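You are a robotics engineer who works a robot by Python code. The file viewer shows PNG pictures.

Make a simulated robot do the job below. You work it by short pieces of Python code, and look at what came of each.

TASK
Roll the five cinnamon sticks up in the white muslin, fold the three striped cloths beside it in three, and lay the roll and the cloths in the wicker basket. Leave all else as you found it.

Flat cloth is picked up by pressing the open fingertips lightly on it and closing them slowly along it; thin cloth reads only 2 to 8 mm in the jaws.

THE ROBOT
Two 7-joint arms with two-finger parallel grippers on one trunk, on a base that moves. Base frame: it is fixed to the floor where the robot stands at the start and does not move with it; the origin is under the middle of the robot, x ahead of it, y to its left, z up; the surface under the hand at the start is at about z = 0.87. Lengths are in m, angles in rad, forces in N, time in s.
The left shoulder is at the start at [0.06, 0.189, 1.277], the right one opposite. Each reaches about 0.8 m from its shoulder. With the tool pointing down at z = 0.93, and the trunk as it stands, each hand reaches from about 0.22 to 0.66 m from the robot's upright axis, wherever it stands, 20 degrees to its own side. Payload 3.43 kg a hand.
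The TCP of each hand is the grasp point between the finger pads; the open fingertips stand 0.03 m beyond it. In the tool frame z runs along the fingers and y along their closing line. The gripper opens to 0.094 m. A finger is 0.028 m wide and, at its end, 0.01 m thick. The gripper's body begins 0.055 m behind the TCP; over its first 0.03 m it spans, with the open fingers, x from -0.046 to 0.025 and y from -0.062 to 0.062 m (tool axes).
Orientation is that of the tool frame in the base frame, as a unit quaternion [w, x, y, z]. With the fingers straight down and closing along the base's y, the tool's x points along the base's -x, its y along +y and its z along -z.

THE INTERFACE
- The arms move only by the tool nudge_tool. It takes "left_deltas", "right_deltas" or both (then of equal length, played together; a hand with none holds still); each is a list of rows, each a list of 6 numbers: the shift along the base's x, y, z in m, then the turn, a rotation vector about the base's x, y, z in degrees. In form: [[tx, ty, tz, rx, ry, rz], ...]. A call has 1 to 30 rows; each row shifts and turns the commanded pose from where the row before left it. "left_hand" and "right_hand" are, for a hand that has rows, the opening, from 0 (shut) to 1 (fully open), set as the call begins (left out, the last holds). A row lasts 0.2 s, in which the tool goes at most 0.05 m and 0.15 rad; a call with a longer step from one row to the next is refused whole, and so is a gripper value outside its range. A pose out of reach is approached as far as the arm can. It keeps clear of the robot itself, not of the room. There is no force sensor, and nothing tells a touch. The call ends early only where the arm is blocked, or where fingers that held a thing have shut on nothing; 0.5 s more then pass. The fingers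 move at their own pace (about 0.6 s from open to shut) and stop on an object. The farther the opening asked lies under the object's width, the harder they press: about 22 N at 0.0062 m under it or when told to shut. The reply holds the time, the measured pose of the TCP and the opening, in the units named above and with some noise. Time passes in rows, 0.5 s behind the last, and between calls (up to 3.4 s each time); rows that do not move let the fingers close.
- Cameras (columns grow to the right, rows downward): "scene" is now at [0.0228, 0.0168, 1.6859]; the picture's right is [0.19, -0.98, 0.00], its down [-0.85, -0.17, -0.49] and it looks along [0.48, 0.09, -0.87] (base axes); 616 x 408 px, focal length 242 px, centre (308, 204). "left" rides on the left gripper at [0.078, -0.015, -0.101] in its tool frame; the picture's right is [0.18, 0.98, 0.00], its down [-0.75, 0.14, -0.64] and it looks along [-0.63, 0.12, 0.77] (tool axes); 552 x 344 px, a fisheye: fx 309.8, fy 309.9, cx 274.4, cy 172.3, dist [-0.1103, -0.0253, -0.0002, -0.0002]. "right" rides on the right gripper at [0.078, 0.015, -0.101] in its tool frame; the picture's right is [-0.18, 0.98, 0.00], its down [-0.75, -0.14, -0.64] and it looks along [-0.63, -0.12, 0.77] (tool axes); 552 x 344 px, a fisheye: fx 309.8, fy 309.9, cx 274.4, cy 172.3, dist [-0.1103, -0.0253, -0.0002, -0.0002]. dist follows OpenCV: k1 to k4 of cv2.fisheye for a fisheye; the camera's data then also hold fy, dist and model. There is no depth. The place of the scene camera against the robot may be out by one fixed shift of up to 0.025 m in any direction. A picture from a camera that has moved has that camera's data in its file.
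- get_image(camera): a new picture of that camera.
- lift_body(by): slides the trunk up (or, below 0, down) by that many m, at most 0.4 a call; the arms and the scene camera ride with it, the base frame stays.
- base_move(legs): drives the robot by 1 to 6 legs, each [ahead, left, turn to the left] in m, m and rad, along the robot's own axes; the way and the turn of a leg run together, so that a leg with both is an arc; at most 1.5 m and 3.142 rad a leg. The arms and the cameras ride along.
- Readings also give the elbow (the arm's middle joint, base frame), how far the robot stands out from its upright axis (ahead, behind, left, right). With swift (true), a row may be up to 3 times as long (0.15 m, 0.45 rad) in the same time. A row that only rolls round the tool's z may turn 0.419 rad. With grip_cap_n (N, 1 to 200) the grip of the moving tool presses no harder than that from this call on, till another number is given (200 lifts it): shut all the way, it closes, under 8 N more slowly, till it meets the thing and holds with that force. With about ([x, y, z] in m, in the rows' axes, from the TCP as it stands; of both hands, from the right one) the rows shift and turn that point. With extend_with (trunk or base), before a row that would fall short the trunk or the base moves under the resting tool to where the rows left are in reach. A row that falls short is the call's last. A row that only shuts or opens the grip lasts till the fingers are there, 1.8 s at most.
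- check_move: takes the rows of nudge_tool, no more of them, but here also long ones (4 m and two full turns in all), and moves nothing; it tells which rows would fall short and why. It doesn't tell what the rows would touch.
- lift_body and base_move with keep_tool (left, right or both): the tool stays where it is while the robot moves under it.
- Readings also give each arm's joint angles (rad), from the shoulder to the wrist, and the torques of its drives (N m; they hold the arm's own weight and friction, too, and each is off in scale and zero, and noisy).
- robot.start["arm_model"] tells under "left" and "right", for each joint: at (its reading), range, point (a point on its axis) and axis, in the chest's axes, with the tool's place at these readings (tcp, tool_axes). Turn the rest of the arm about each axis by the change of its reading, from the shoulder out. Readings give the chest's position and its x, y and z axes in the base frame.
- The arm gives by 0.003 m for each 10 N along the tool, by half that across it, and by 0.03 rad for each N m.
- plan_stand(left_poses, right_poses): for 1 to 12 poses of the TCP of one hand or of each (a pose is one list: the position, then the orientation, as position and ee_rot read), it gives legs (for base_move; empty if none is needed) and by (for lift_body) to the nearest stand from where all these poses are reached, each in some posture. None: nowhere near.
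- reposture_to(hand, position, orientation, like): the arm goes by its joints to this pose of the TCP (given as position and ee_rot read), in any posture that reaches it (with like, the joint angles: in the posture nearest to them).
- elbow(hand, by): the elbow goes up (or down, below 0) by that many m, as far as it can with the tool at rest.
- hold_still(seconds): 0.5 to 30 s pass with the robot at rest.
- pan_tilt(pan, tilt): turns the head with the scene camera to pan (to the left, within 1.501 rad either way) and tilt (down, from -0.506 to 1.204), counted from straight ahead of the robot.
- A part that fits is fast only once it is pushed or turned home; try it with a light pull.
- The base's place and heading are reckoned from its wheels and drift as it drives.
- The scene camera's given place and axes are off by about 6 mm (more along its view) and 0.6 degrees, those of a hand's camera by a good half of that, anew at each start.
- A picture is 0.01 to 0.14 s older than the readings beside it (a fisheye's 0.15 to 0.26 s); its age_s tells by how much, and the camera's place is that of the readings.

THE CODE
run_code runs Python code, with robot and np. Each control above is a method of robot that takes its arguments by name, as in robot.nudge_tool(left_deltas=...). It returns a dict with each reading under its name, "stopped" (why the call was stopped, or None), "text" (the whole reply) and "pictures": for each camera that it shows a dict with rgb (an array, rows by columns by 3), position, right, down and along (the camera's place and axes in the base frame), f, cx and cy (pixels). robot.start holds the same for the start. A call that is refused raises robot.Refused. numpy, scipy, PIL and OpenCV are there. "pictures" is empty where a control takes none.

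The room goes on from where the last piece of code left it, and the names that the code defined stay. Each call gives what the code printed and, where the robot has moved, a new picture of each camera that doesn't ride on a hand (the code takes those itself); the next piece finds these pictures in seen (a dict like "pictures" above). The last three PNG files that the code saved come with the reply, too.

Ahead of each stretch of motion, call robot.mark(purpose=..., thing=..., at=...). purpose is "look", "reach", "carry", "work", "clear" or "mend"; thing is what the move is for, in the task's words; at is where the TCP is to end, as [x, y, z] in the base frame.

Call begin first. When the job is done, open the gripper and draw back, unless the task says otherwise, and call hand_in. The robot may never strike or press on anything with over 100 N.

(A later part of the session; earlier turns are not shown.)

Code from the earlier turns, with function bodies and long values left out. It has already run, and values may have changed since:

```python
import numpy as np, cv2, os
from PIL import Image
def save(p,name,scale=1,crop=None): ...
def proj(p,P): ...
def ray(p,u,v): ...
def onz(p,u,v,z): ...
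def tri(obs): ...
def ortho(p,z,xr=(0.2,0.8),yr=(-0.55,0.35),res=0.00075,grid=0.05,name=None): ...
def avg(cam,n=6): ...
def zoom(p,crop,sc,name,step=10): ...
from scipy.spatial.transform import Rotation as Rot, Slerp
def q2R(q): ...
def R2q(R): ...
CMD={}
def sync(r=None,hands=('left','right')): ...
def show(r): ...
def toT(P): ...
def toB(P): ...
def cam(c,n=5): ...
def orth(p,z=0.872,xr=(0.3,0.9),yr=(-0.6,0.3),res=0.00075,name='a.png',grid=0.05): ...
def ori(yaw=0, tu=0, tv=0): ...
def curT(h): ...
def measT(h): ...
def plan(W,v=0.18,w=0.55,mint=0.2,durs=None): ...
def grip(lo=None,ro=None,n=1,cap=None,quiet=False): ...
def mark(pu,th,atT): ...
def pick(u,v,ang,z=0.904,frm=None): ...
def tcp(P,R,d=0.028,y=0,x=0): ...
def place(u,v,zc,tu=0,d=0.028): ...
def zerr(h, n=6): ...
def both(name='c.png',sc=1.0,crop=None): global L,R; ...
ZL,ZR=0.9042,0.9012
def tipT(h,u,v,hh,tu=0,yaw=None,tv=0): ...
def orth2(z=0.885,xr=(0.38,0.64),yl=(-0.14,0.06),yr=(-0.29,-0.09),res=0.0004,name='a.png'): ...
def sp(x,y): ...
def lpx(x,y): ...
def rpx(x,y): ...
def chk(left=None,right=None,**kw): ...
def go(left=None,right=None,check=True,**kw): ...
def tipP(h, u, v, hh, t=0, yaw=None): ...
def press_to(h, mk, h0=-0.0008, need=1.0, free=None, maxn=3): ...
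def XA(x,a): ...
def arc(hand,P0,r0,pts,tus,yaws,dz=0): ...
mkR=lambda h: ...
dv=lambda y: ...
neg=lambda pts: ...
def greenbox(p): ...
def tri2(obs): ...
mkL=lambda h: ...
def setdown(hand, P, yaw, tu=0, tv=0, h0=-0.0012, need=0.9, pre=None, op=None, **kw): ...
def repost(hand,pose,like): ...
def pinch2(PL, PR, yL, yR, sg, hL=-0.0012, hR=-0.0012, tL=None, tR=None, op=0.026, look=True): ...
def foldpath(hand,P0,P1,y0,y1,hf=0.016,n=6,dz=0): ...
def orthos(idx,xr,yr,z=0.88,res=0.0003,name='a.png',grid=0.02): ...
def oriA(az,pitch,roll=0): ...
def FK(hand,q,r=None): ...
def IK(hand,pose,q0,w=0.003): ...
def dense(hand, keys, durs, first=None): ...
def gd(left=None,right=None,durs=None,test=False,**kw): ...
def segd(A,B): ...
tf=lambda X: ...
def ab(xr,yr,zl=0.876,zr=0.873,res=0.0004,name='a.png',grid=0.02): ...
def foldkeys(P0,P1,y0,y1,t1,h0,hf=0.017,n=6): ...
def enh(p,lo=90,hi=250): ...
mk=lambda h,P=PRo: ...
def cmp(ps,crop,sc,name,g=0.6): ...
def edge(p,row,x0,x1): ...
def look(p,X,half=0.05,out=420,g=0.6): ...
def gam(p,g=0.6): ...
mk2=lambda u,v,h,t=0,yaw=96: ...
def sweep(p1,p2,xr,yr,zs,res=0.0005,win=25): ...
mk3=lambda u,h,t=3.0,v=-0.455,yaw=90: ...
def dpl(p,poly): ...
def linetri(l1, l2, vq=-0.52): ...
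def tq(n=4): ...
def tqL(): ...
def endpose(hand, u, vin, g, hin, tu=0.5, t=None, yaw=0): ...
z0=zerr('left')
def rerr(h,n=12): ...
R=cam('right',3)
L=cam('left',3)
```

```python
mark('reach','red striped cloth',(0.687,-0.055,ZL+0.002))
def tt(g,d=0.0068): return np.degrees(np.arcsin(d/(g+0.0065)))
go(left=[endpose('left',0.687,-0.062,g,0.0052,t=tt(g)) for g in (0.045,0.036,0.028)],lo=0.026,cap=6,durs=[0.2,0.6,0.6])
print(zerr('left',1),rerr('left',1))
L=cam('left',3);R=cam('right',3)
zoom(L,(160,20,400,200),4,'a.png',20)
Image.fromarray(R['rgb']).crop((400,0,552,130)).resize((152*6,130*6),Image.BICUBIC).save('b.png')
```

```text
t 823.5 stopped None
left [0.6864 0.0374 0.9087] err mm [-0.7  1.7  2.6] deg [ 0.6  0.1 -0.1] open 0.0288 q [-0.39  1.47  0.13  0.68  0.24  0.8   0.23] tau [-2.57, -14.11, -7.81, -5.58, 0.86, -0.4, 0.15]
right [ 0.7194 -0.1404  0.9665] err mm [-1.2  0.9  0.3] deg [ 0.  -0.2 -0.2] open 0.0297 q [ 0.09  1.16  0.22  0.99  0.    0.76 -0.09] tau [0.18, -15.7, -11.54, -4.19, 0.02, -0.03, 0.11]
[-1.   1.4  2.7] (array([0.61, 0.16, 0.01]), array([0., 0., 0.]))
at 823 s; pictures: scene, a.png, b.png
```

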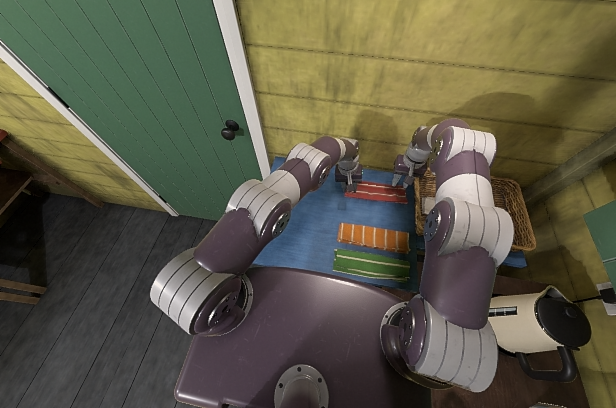

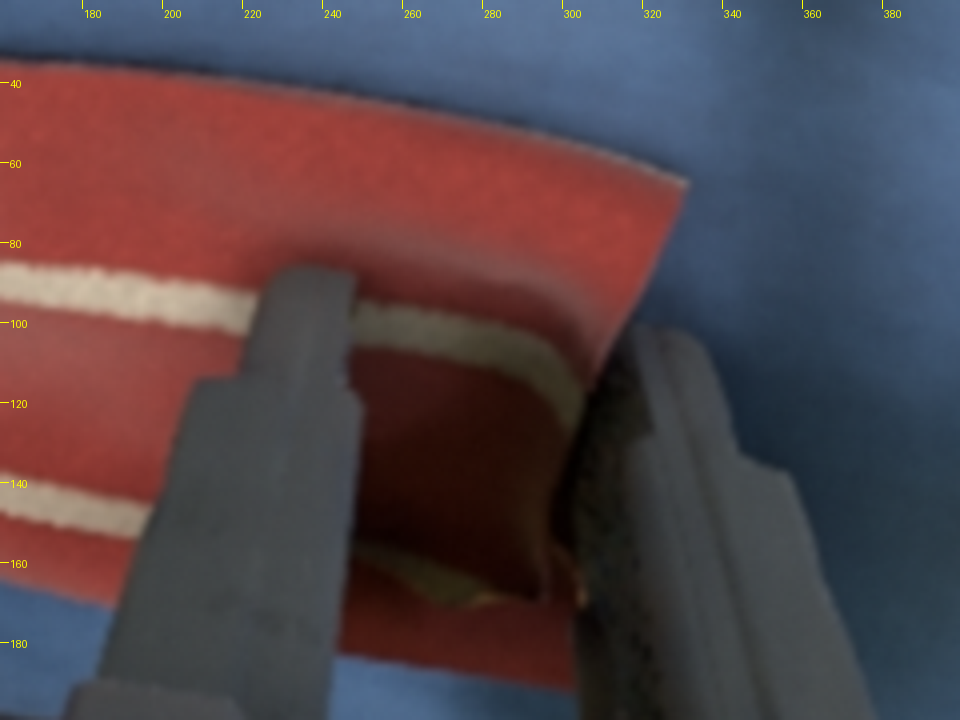

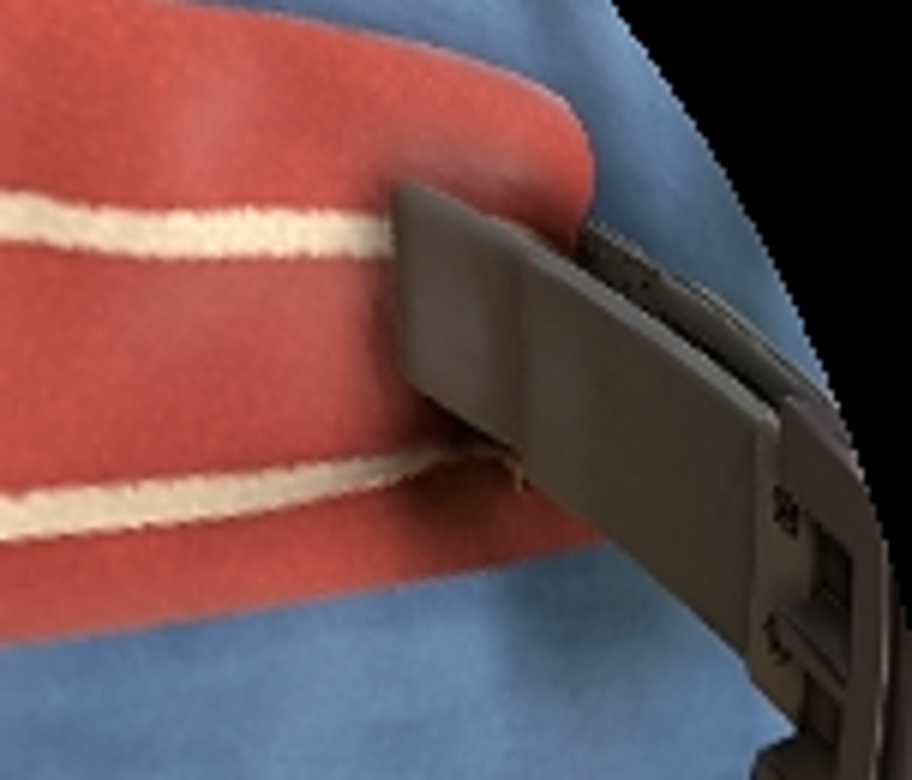

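```python
mark('mend','red striped cloth',(0.687,-0.052,ZL+0.002))
go(left=[endpose('left',0.687,-0.059,0.031,0.018,t=10)],cap=20,lo=0.031,durs=[0.4],quiet=True)
go(left=[endpose('left',0.687,-0.0755,0.049,0.018,t=6),endpose('left',0.687,-0.076,0.049,0.011,t=tt(0.049,0.0052)),endpose('left',0.687,-0.076,0.049,0.0040,t=tt(0.049,0.0052))],lo=0.047,cap=20,durs=[0.6,0.4,0.4])
print(zerr('left',1),rerr('left',1))
L=cam('left',3)
zoom(L,(160,20,400,200),4,'a.png',20)
orth(L,z=0.876,xr=(0.62,0.76),yr=(-0.11,0.03),res=0.0002,name='b.png',grid=0.01)
```

```text
t 826.1 stopped None
left [0.688  0.0287 0.9084] err mm [ 0.2 -0.6  2.6] deg [ 0.2  0.1 -0.1] open 0.0472 q [-0.43  1.57  0.04  0.58  0.1   0.9   0.38] tau [0.53, -13.71, -7.43, -5.04, -0.15, -0.01, 0.18]
right [ 0.7192 -0.1414  0.9669] err mm [-1.4 -0.1  0.7] deg [ 0.1 -0.2 -0.2] open 0.0297 q [ 0.09  1.16  0.22  0.99  0.    0.76 -0.09] tau [0.01, -14.78, -11.64, -4.51, 0.05, 0.1, 0.14]
[-0.3  0.1  2.9] (array([0.06, 0.12, 0.14]), array([0., 0., 0.]))
at 826 s; pictures: scene, a.png, b.png
```

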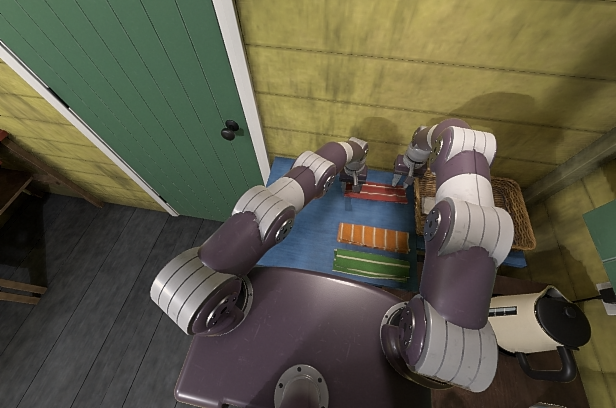

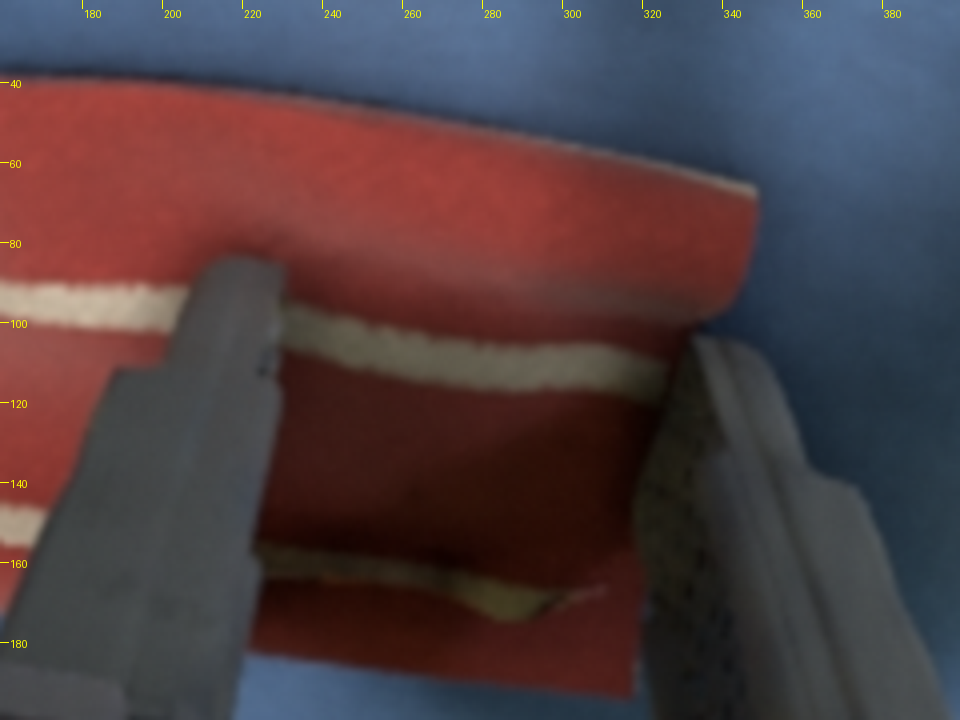

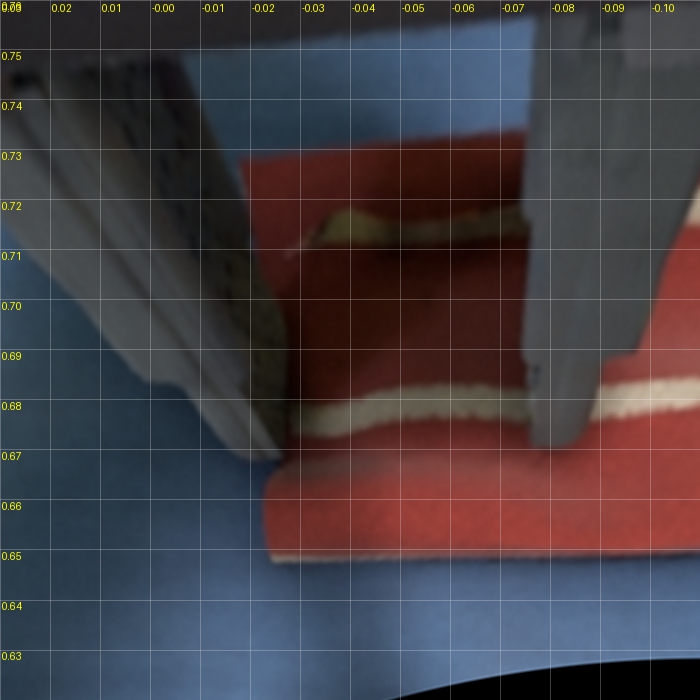

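```python
L=cam('left',6);R=cam('right',6)
zoom(gam(L,0.5),(260,50,380,200),7,'a.png',10)
Image.fromarray(gam(R,0.7)['rgb']).crop((420,0,552,120)).resize((132*7,120*7),Image.BICUBIC).save('b.png')
S=cam('scene',6)
zoom(S,(325,165,385,215),16,'c.png',10)
```

```text
at 826 s; pictures: a.png, b.png, c.png
```

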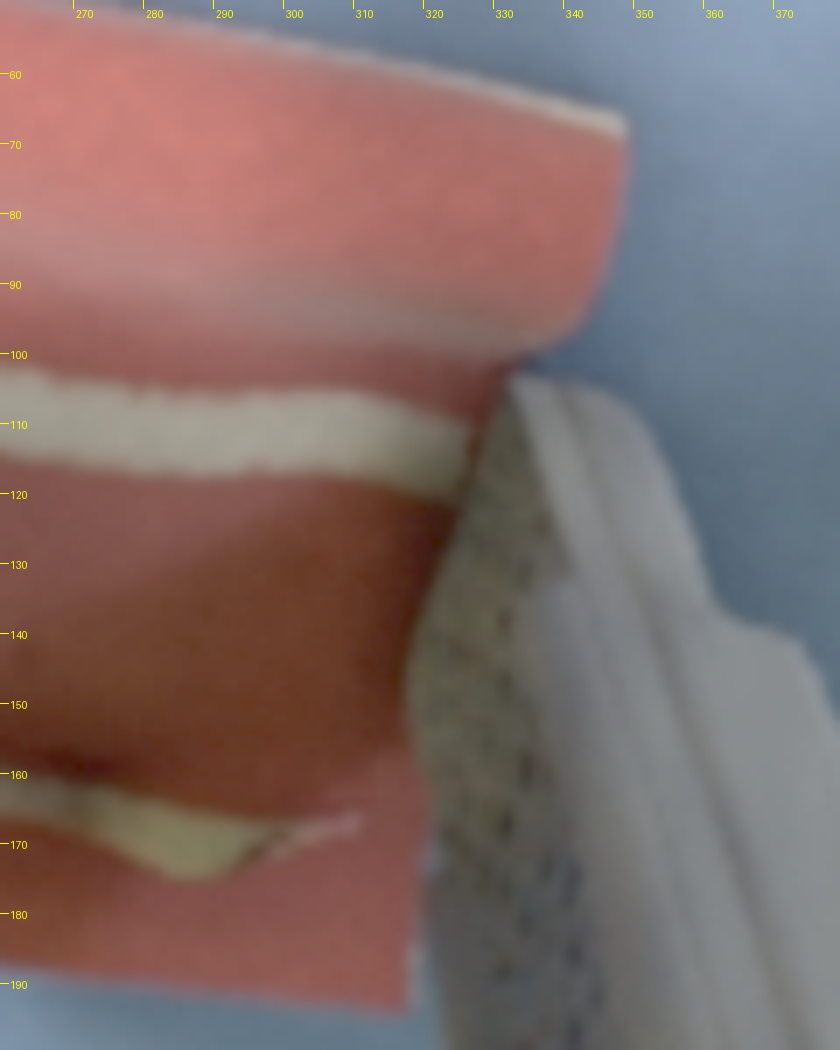

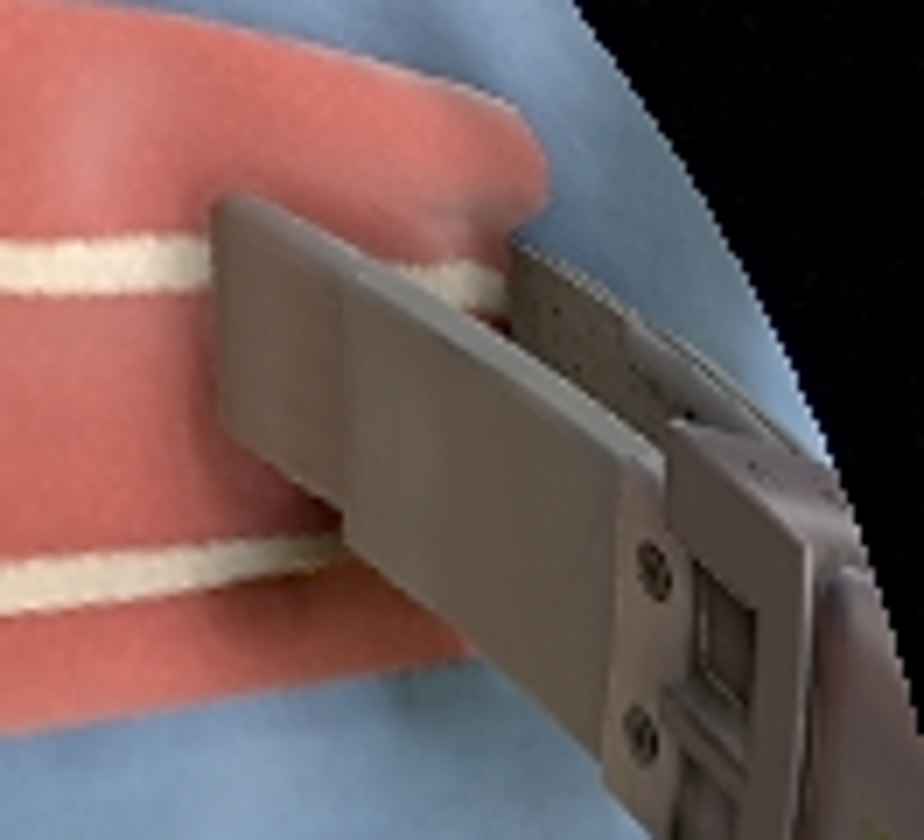

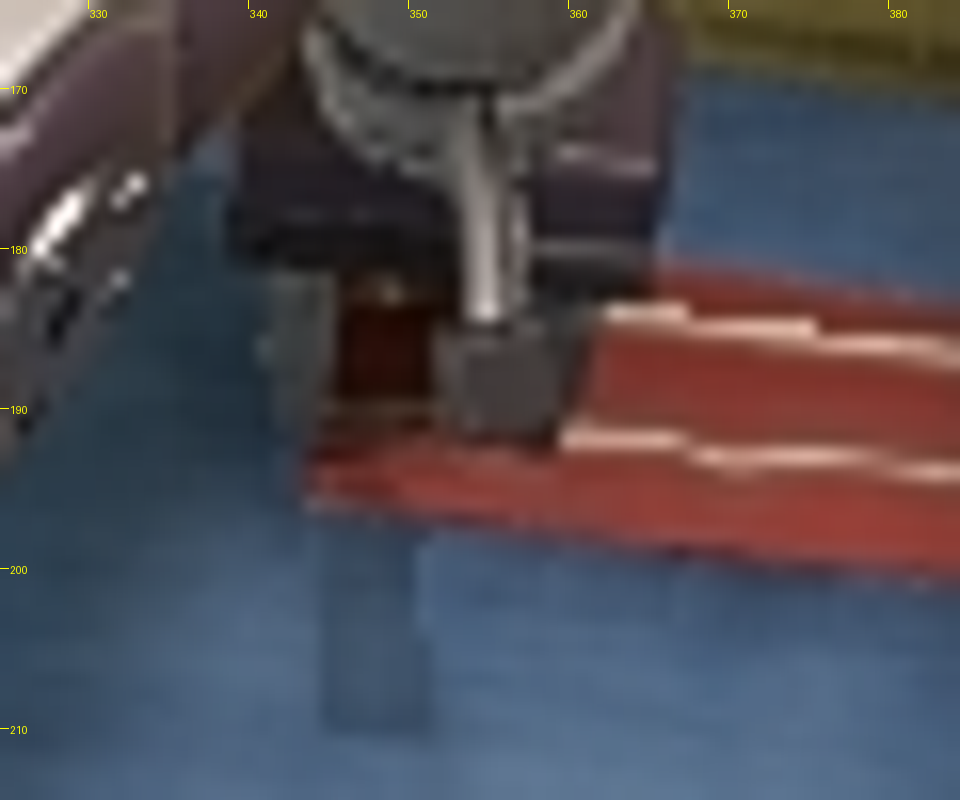

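```python
mark('reach','red striped cloth',(0.687,-0.068,ZL+0.002))
go(left=[endpose('left',0.687,-0.076,g,0.0044,t=tt(g,0.0054)) for g in (0.047,0.038,0.029)],lo=0.026,cap=7,durs=[0.2,0.6,0.6])
print(zerr('left',1),rerr('left',1))
L=cam('left',3);R=cam('right',3)
zoom(gam(L,0.6),(160,20,400,200),4,'a.png',20)
Image.fromarray(R['rgb']).crop((400,0,552,130)).resize((152*6,130*6),Image.BICUBIC).save('b.png')
```

```text
t 828.0 stopped None
left [0.6899 0.0211 0.9083] err mm [1.1 0.1 2.3] deg [-0.   0.2  0. ] open 0.0256 q [-0.42  1.56  0.05  0.58  0.18  0.88  0.33] tau [-0.09, -13.65, -7.02, -4.89, 0.08, 0.0, 0.15]
right [ 0.7197 -0.1413  0.9666] err mm [-0.9  0.   0.4] deg [ 0.1 -0.2 -0.2] open 0.0297 q [ 0.09  1.16  0.22  0.99  0.    0.76 -0.09] tau [0.37, -14.79, -11.58, -4.45, 0.04, -0.03, 0.17]
[0.7 1.  2.4] (array([-0.01,  0.19,  0.17]), array([0., 0., 0.]))
at 828 s; pictures: scene, a.png, b.png
```

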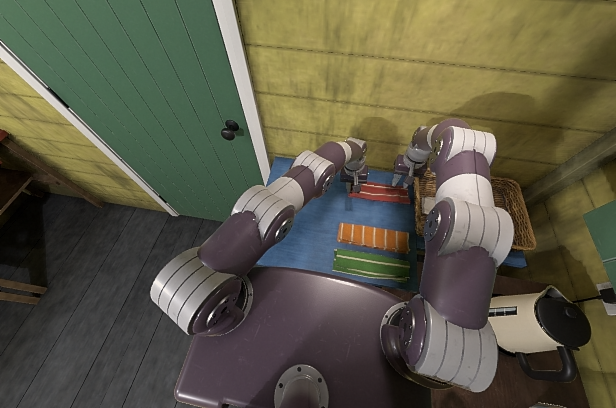

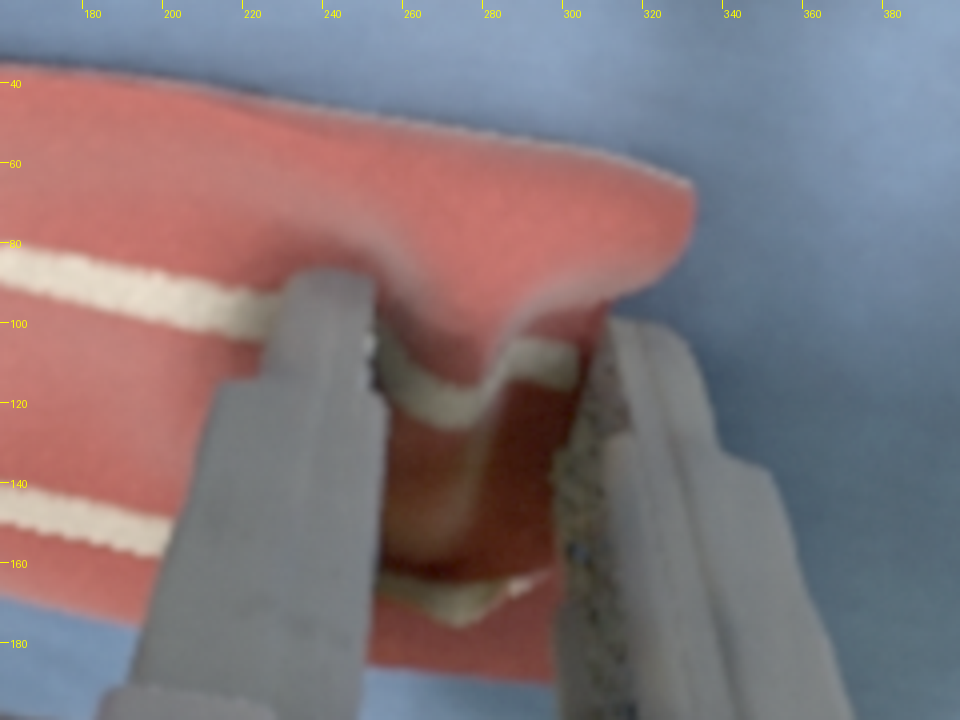

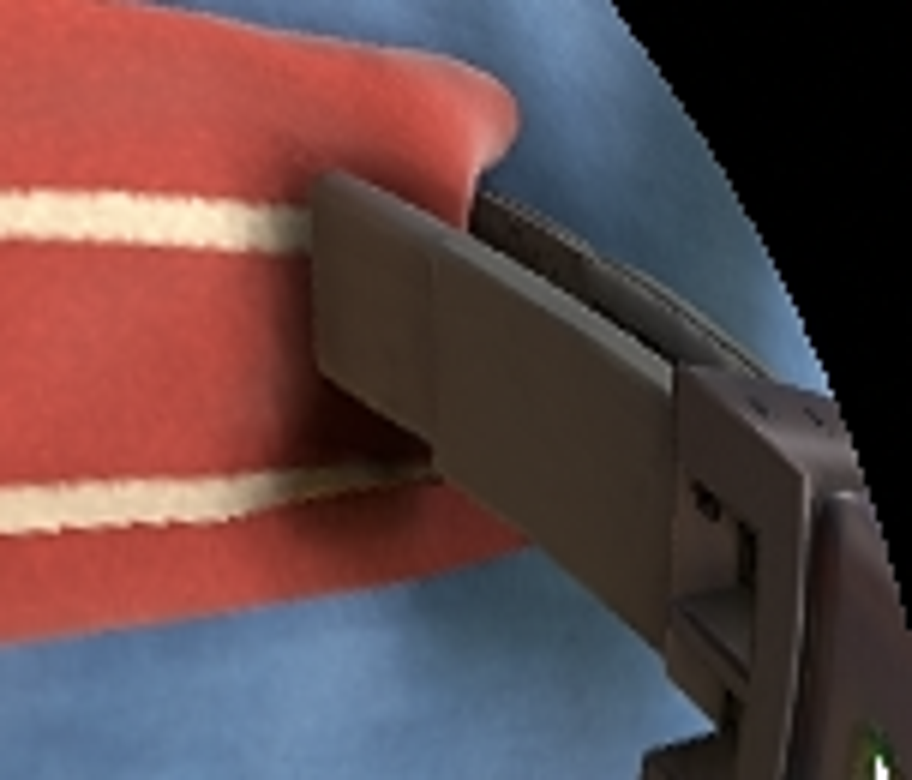

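```python
orth(gam(L,0.6),z=0.876,xr=(0.62,0.76),yr=(-0.13,0.01),res=0.0002,name='c.png',grid=0.01)
go(left=[endpose('left',0.687,-0.076,g,0.0046,t=t) for g,t in ((0.026,9.4),(0.018,12),(0.012,14))],lo=0.0,cap=9,durs=[0.2,0.4,0.4])
print(zerr('left',1),rerr('left',1))
L=cam('left',3);R=cam('right',3)
zoom(gam(L,0.6),(160,20,400,200),4,'a.png',20)
Image.fromarray(R['rgb']).crop((400,0,552,130)).resize((152*6,130*6),Image.BICUBIC).save('b.png')
```

```text
t 829.4 stopped None
left [0.6906 0.0143 0.9077] err mm [ 1.2 -0.9  1.2] deg [-0.1  0.1  0. ] open 0.0029 q [-0.4   1.52  0.1   0.62  0.3   0.82  0.22] tau [0.14, -14.24, -7.37, -5.11, 0.09, 0.13, 0.14]
right [ 0.72   -0.1414  0.9664] err mm [-0.6 -0.1  0.2] deg [ 0.1 -0.2 -0.2] open 0.0297 q [ 0.09  1.16  0.22  0.99  0.    0.76 -0.09] tau [-0.01, -15.32, -11.5, -4.09, 0.07, 0.02, 0.05]
[ 0.5 -0.2  1.6] (array([-0.09,  0.08,  0.16]), array([0., 0., 0.]))
at 829 s; pictures: scene, c.png, a.png, b.png
```

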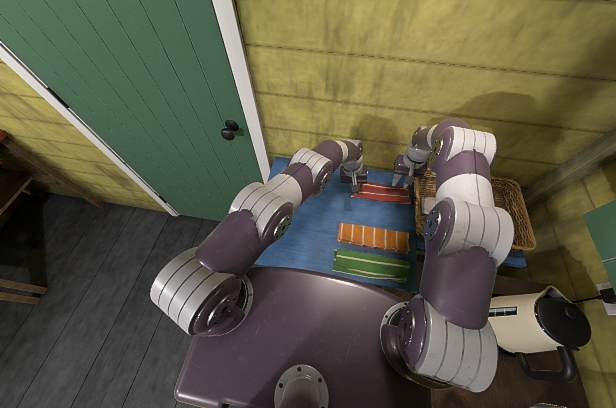

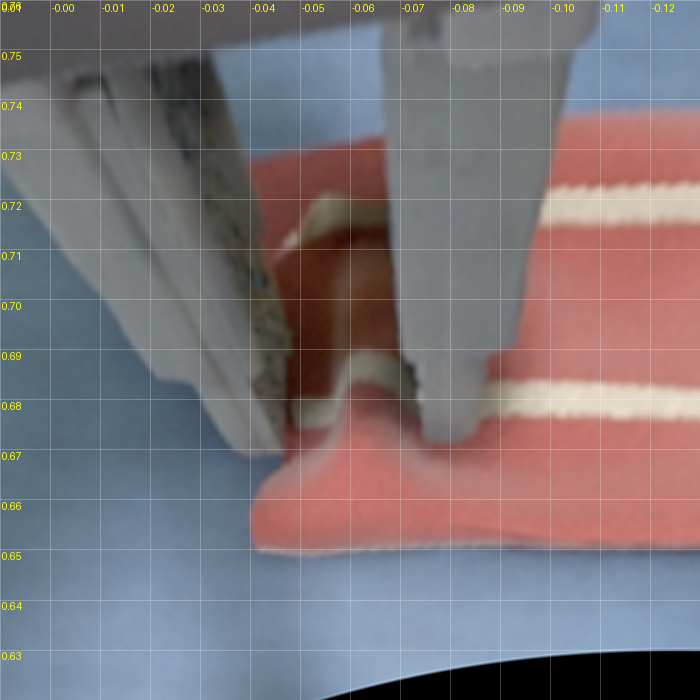

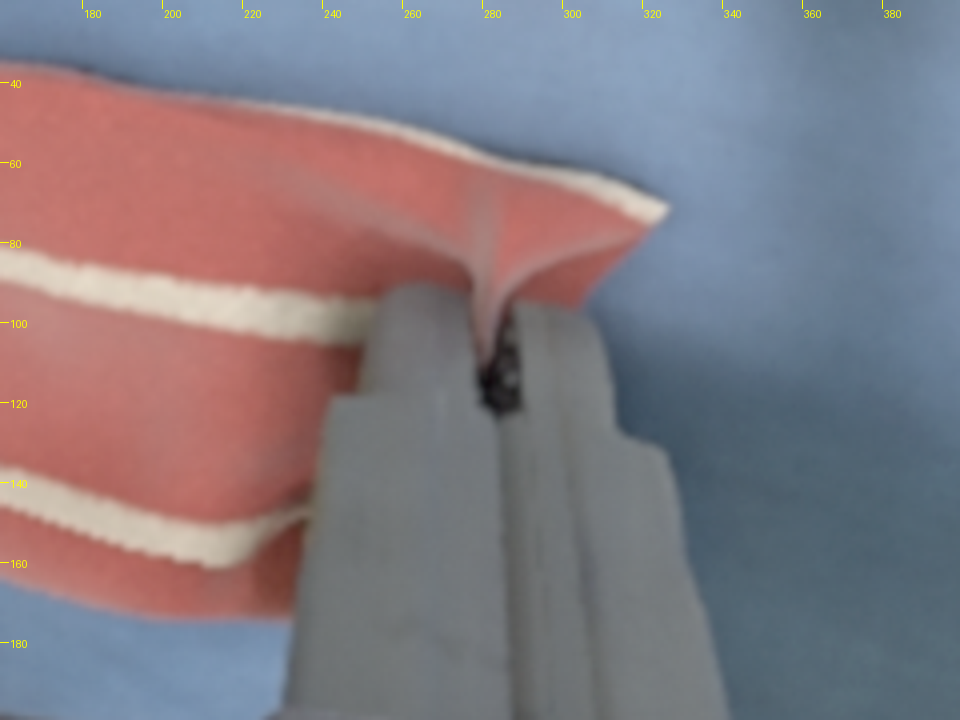

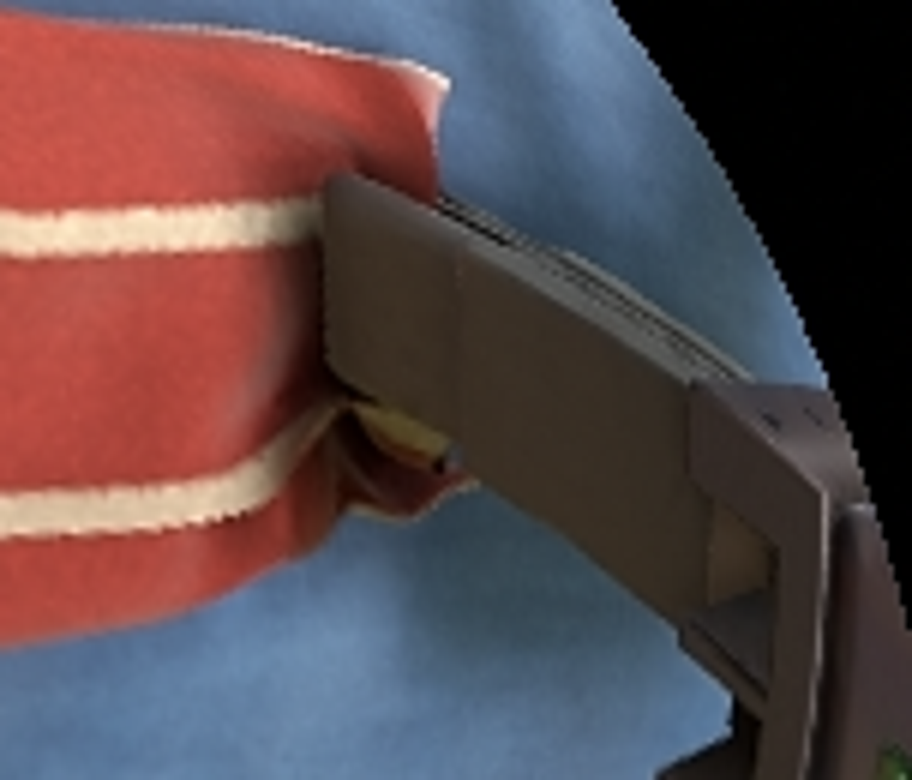

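```python
mark('carry','red striped cloth',(0.687,-0.03,ZL+0.03))
go(left=[tipT('left',0.687,-0.066,0.016,0.5,0,-12),tipT('left',0.687,-0.030,0.032,0.5,0,-8)],durs=[0.4,0.8])
L=cam('left',3);R=cam('right',3)
zoom(gam(L,0.7),(0,0,400,220),3,'a.png',20)
zoom(gam(R,0.7),(152,0,552,220),3,'b.png',20)
S=cam('scene',3)
zoom(S,(315,155,435,225),9,'c.png',10)
```

```text
t 830.9 stopped None
left [0.6853 0.052  0.9349] err mm [ 0.1 -0.1 -1. ] deg [-0.2  0.   0. ] open 0.0025 q [-0.38  1.35  0.17  0.78  0.18  0.79  0.26] tau [-0.31, -16.7, -9.73, -6.18, -0.04, 0.11, 0.18]
right [ 0.7202 -0.1412  0.9663] err mm [-0.4  0.1  0.1] deg [ 0.1 -0.2 -0.2] open 0.0297 q [ 0.09  1.16  0.22  0.99  0.    0.76 -0.09] tau [0.13, -15.47, -11.33, -4.39, 0.03, 0.02, 0.16]
at 831 s; pictures: scene, a.png, b.png, c.png
```

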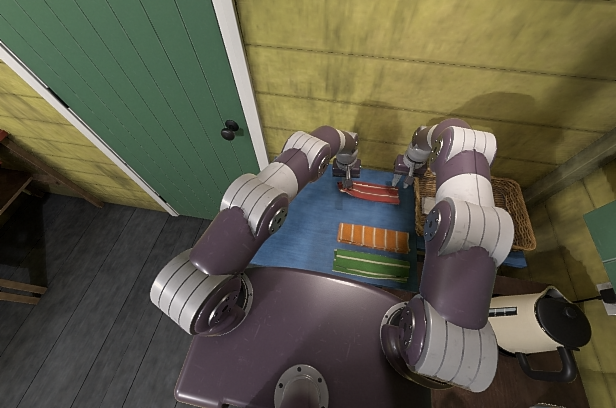

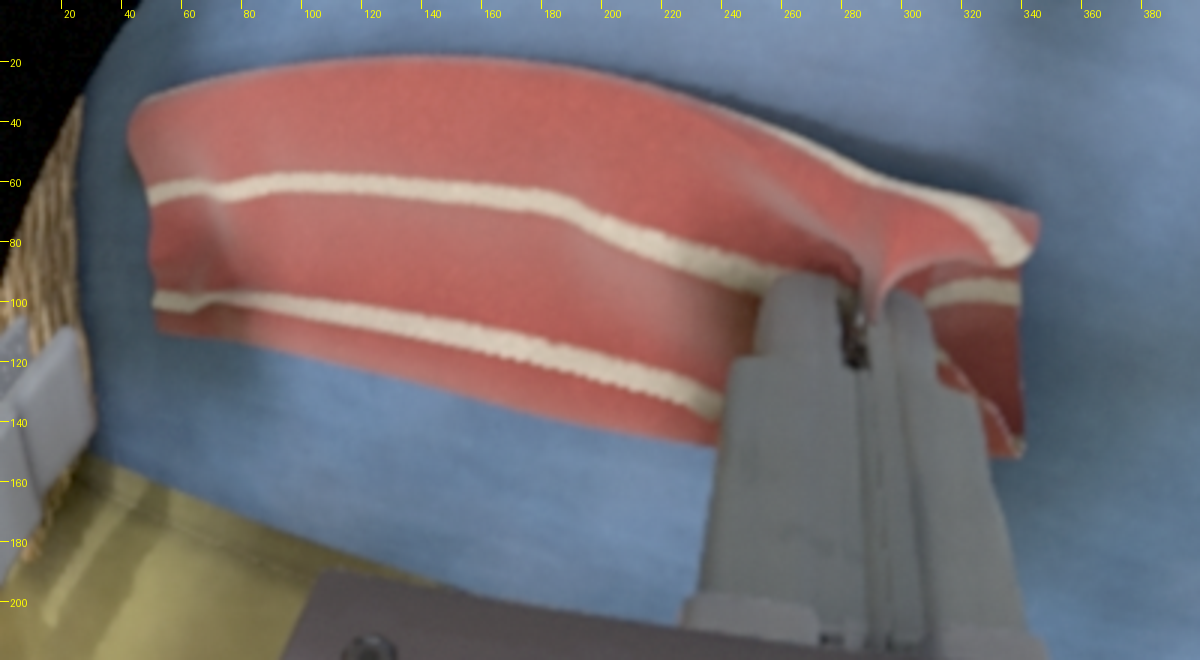

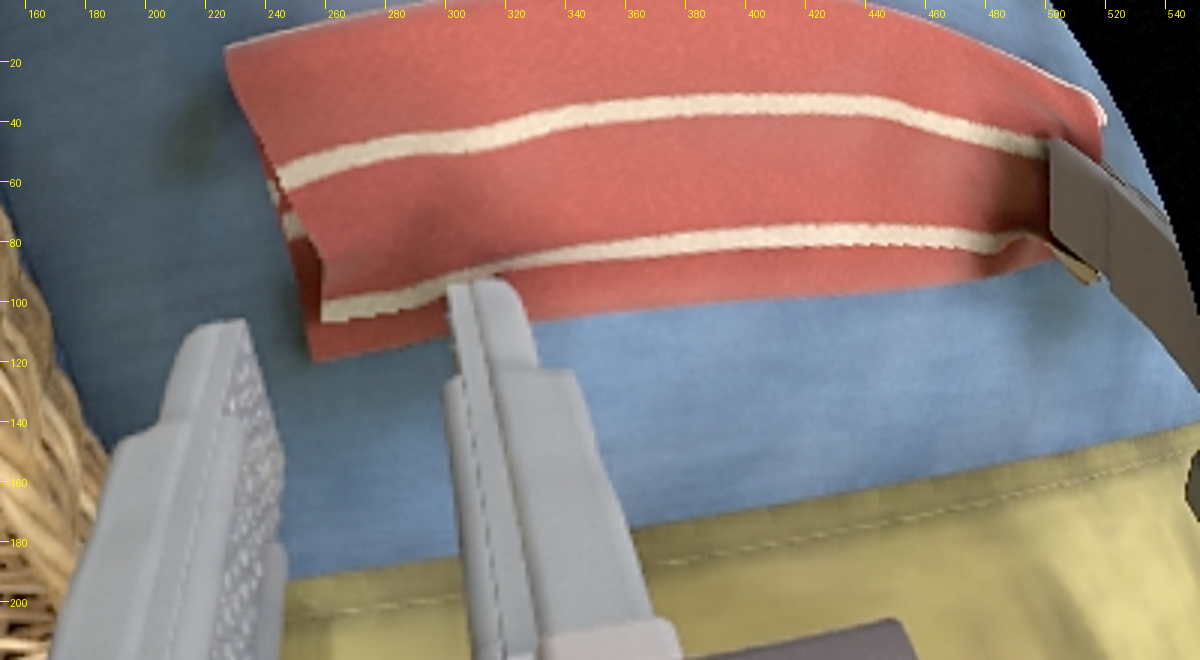

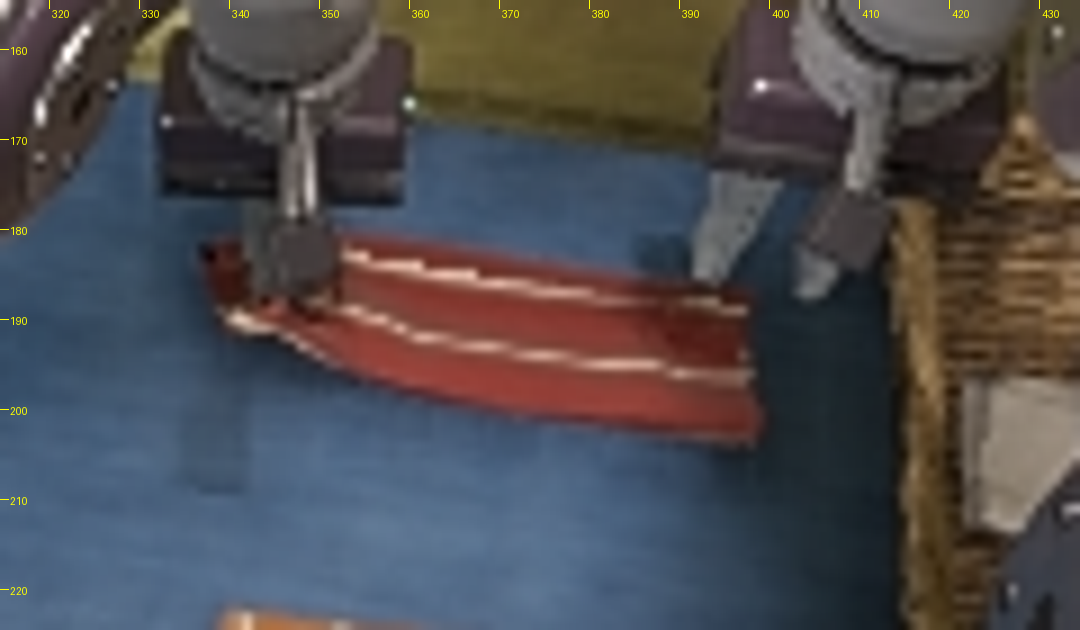

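```python
orth(gam(R,0.7),z=0.874,xr=(0.62,0.76),yr=(-0.28,-0.10),res=0.0002,name='a.png',grid=0.01)
orth(gam(L,0.7),z=0.877,xr=(0.62,0.76),yr=(-0.28,0.03),res=0.0003,name='b.png',grid=0.01)
```

```text
at 831 s; pictures: a.png, b.png
```

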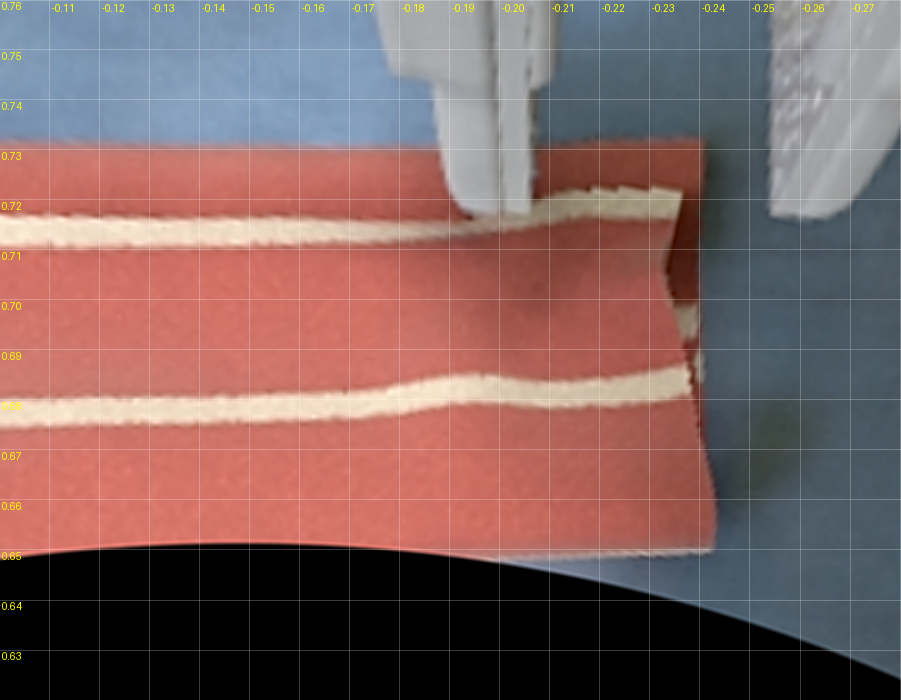

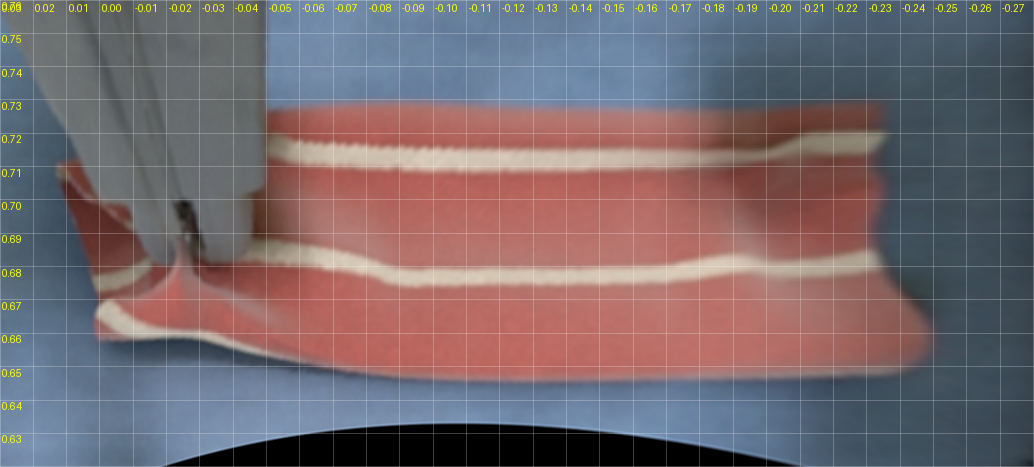

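```python
mark('reach','red striped cloth',(0.688,-0.217,ZR+0.002))
t0=tt(0.049,0.0052)
go(right=[endpose('right',0.689,-0.194,0.049,0.035,t=3),endpose('right',0.688,-0.194,0.049,0.016,t=t0)],ro=0.047,durs=[0.6,0.4])
R=cam('right',3)
orth(gam(R,0.7),z=0.874,xr=(0.62,0.76),yr=(-0.28,-0.14),res=0.0002,name='a.png',grid=0.01)
orth(gam(R,0.7),z=0.883,xr=(0.62,0.76),yr=(-0.28,-0.14),res=0.0002,name='b.png',grid=0.01)
print(zerr('right',1),rerr('right',1))
```

```text
t 832.3 stopped None
left [0.6853 0.0517 0.9349] err mm [ 0.1 -0.4 -1. ] deg [-0.1  0.   0. ] open 0.0025 q [-0.38  1.35  0.17  0.78  0.18  0.79  0.26] tau [0.09, -17.18, -9.23, -6.09, 0.06, 0.06, 0.17]
right [ 0.7081 -0.142   0.9151] err mm [-0.3 -0.1  0.3] deg [-0.1 -0.3 -0.3] open 0.0466 q [ 0.13  1.25  0.26  0.95  0.14  0.68 -0.24] tau [0.84, -14.8, -10.98, -4.24, 0.12, -0.06, 0.06]
[0.8 0.7 0.9] (array([-0.11, -0.15, -0.23]), array([0., 0., 0.]))
at 832 s; pictures: scene, a.png, b.png
```

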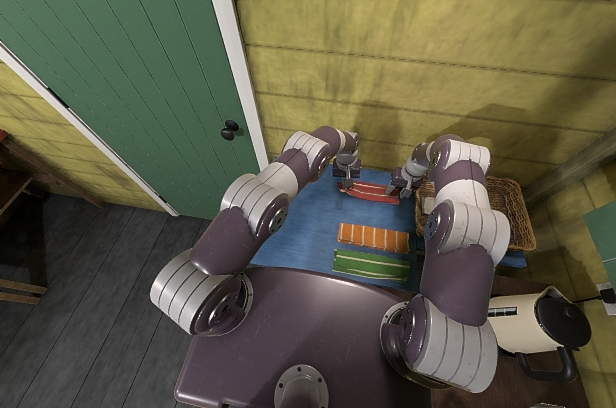

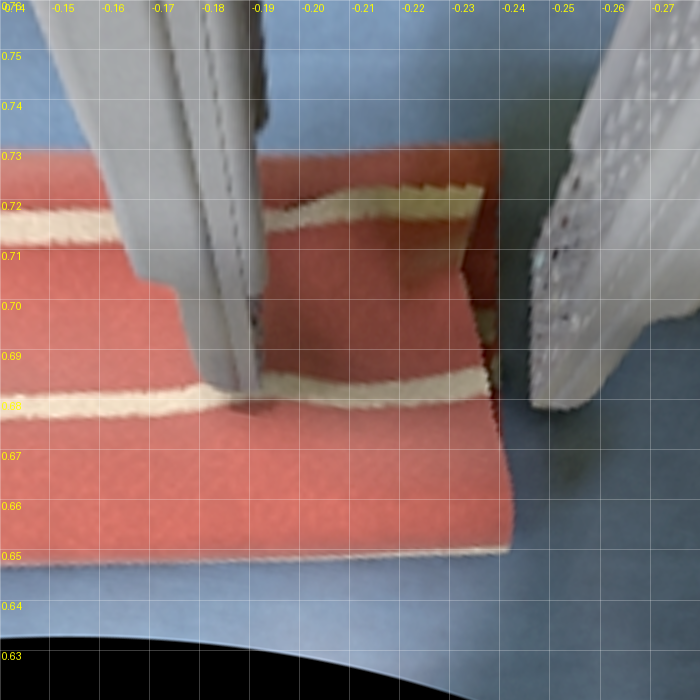

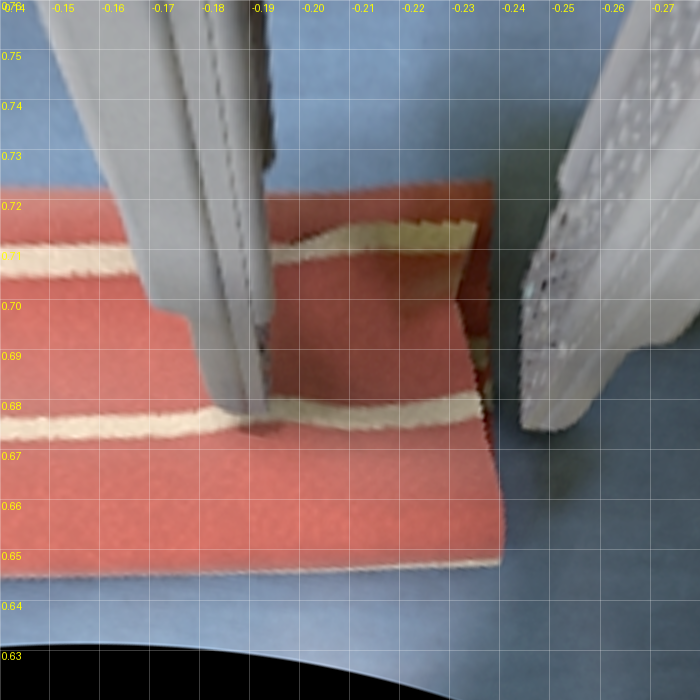

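```python
go(right=[endpose('right',0.688,-0.192,0.049,0.0036,t=t0)],durs=[0.6])
print(zerr('right',1),rerr('right',1))
R=cam('right',3)
zoom(gam(R,0.6),(150,20,390,200),4,'a.png',20)
go(right=[endpose('right',0.688,-0.192,g,0.0038,t=tt(g,0.0053)) for g in (0.047,0.038,0.029)],ro=0.026,cap=7,durs=[0.2,0.6,0.6])
print(zerr('right',1),rerr('right',1))
R=cam('right',3)
zoom(gam(R,0.6),(150,20,390,200),4,'b.png',20)
```

```text
t 833.3 stopped None
left [0.6852 0.0517 0.9349] err mm [-0.  -0.4 -1. ] deg [-0.1  0.   0. ] open 0.0025 q [-0.38  1.35  0.17  0.78  0.18  0.79  0.26] tau [0.08, -16.88, -9.58, -6.27, 0.05, 0.09, 0.19]
right [ 0.7079 -0.1399  0.9027] err mm [-0.2  0.   0.3] deg [-0.1 -0.  -0.2] open 0.0466 q [ 0.12  1.3   0.25  0.92  0.14  0.69 -0.24] tau [0.21, -15.0, -10.96, -3.76, 0.04, 0.04, 0.18]
[1.6 1.  1.1] (array([-0.08, -0.  , -0.19]), array([0., 0., 0.]))
t 835.1 stopped None
left [0.6853 0.0517 0.9348] err mm [ 0.1 -0.4 -1.1] deg [-0.1  0.   0. ] open 0.0025 q [-0.38  1.35  0.17  0.78  0.18  0.79  0.26] tau [0.08, -17.07, -9.52, -5.95, 0.08, 0.05, 0.17]
right [ 0.7064 -0.1319  0.9028] err mm [-0.8 -0.3  0.3] deg [-0.4  0.1 -0.1] open 0.0238 q [ 0.13  1.3   0.25  0.91  0.22  0.7  -0.3 ] tau [-0.11, -15.3, -10.42, -3.99, 0.09, 0.01, 0.14]
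[1.2 1.  1.5] (array([-0.35,  0.2 , -0.17]), array([0., 0., 0.]))
at 835 s; pictures: scene, a.png, b.png
```

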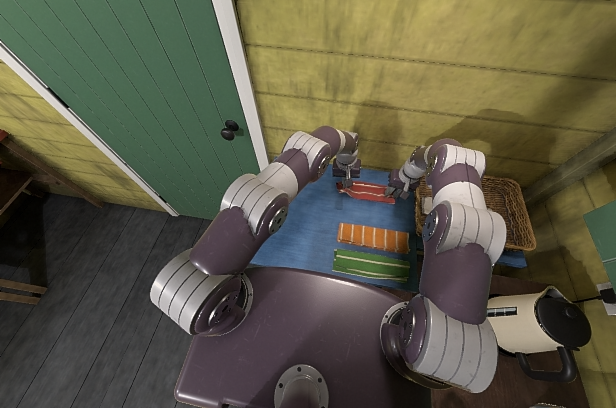

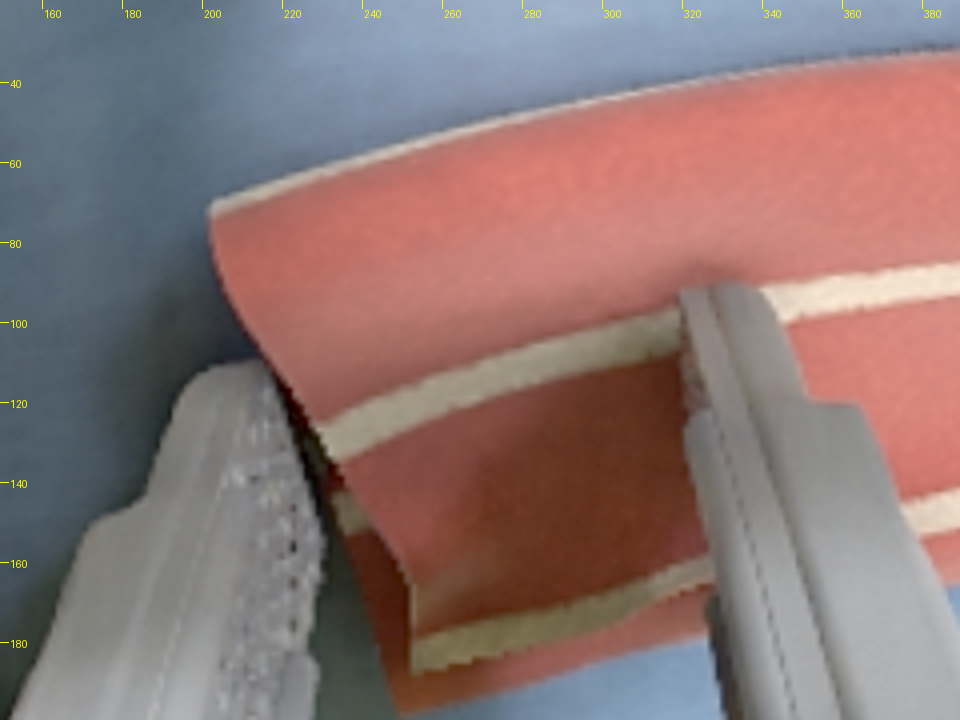

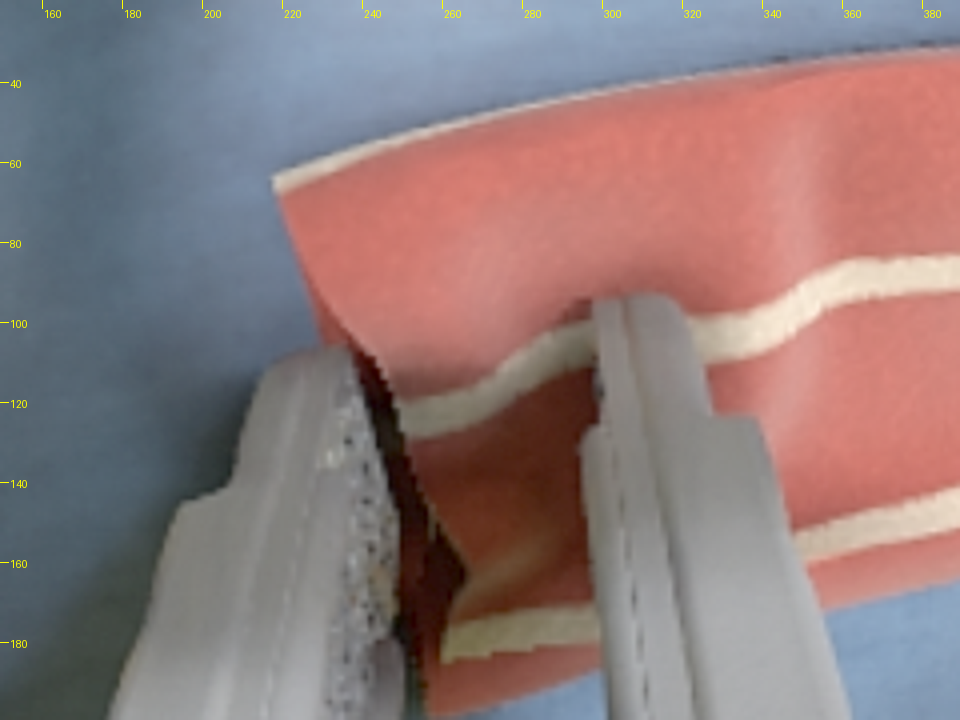

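```python
orth(gam(R,0.6),z=0.873,xr=(0.62,0.76),yr=(-0.26,-0.12),res=0.0002,name='a.png',grid=0.01)
L=cam('left',3)
orth(gam(L,0.7),z=0.877,xr=(0.62,0.76),yr=(-0.28,0.03),res=0.0003,name='b.png',grid=0.01)
```

```text
at 835 s; pictures: a.png, b.png
```

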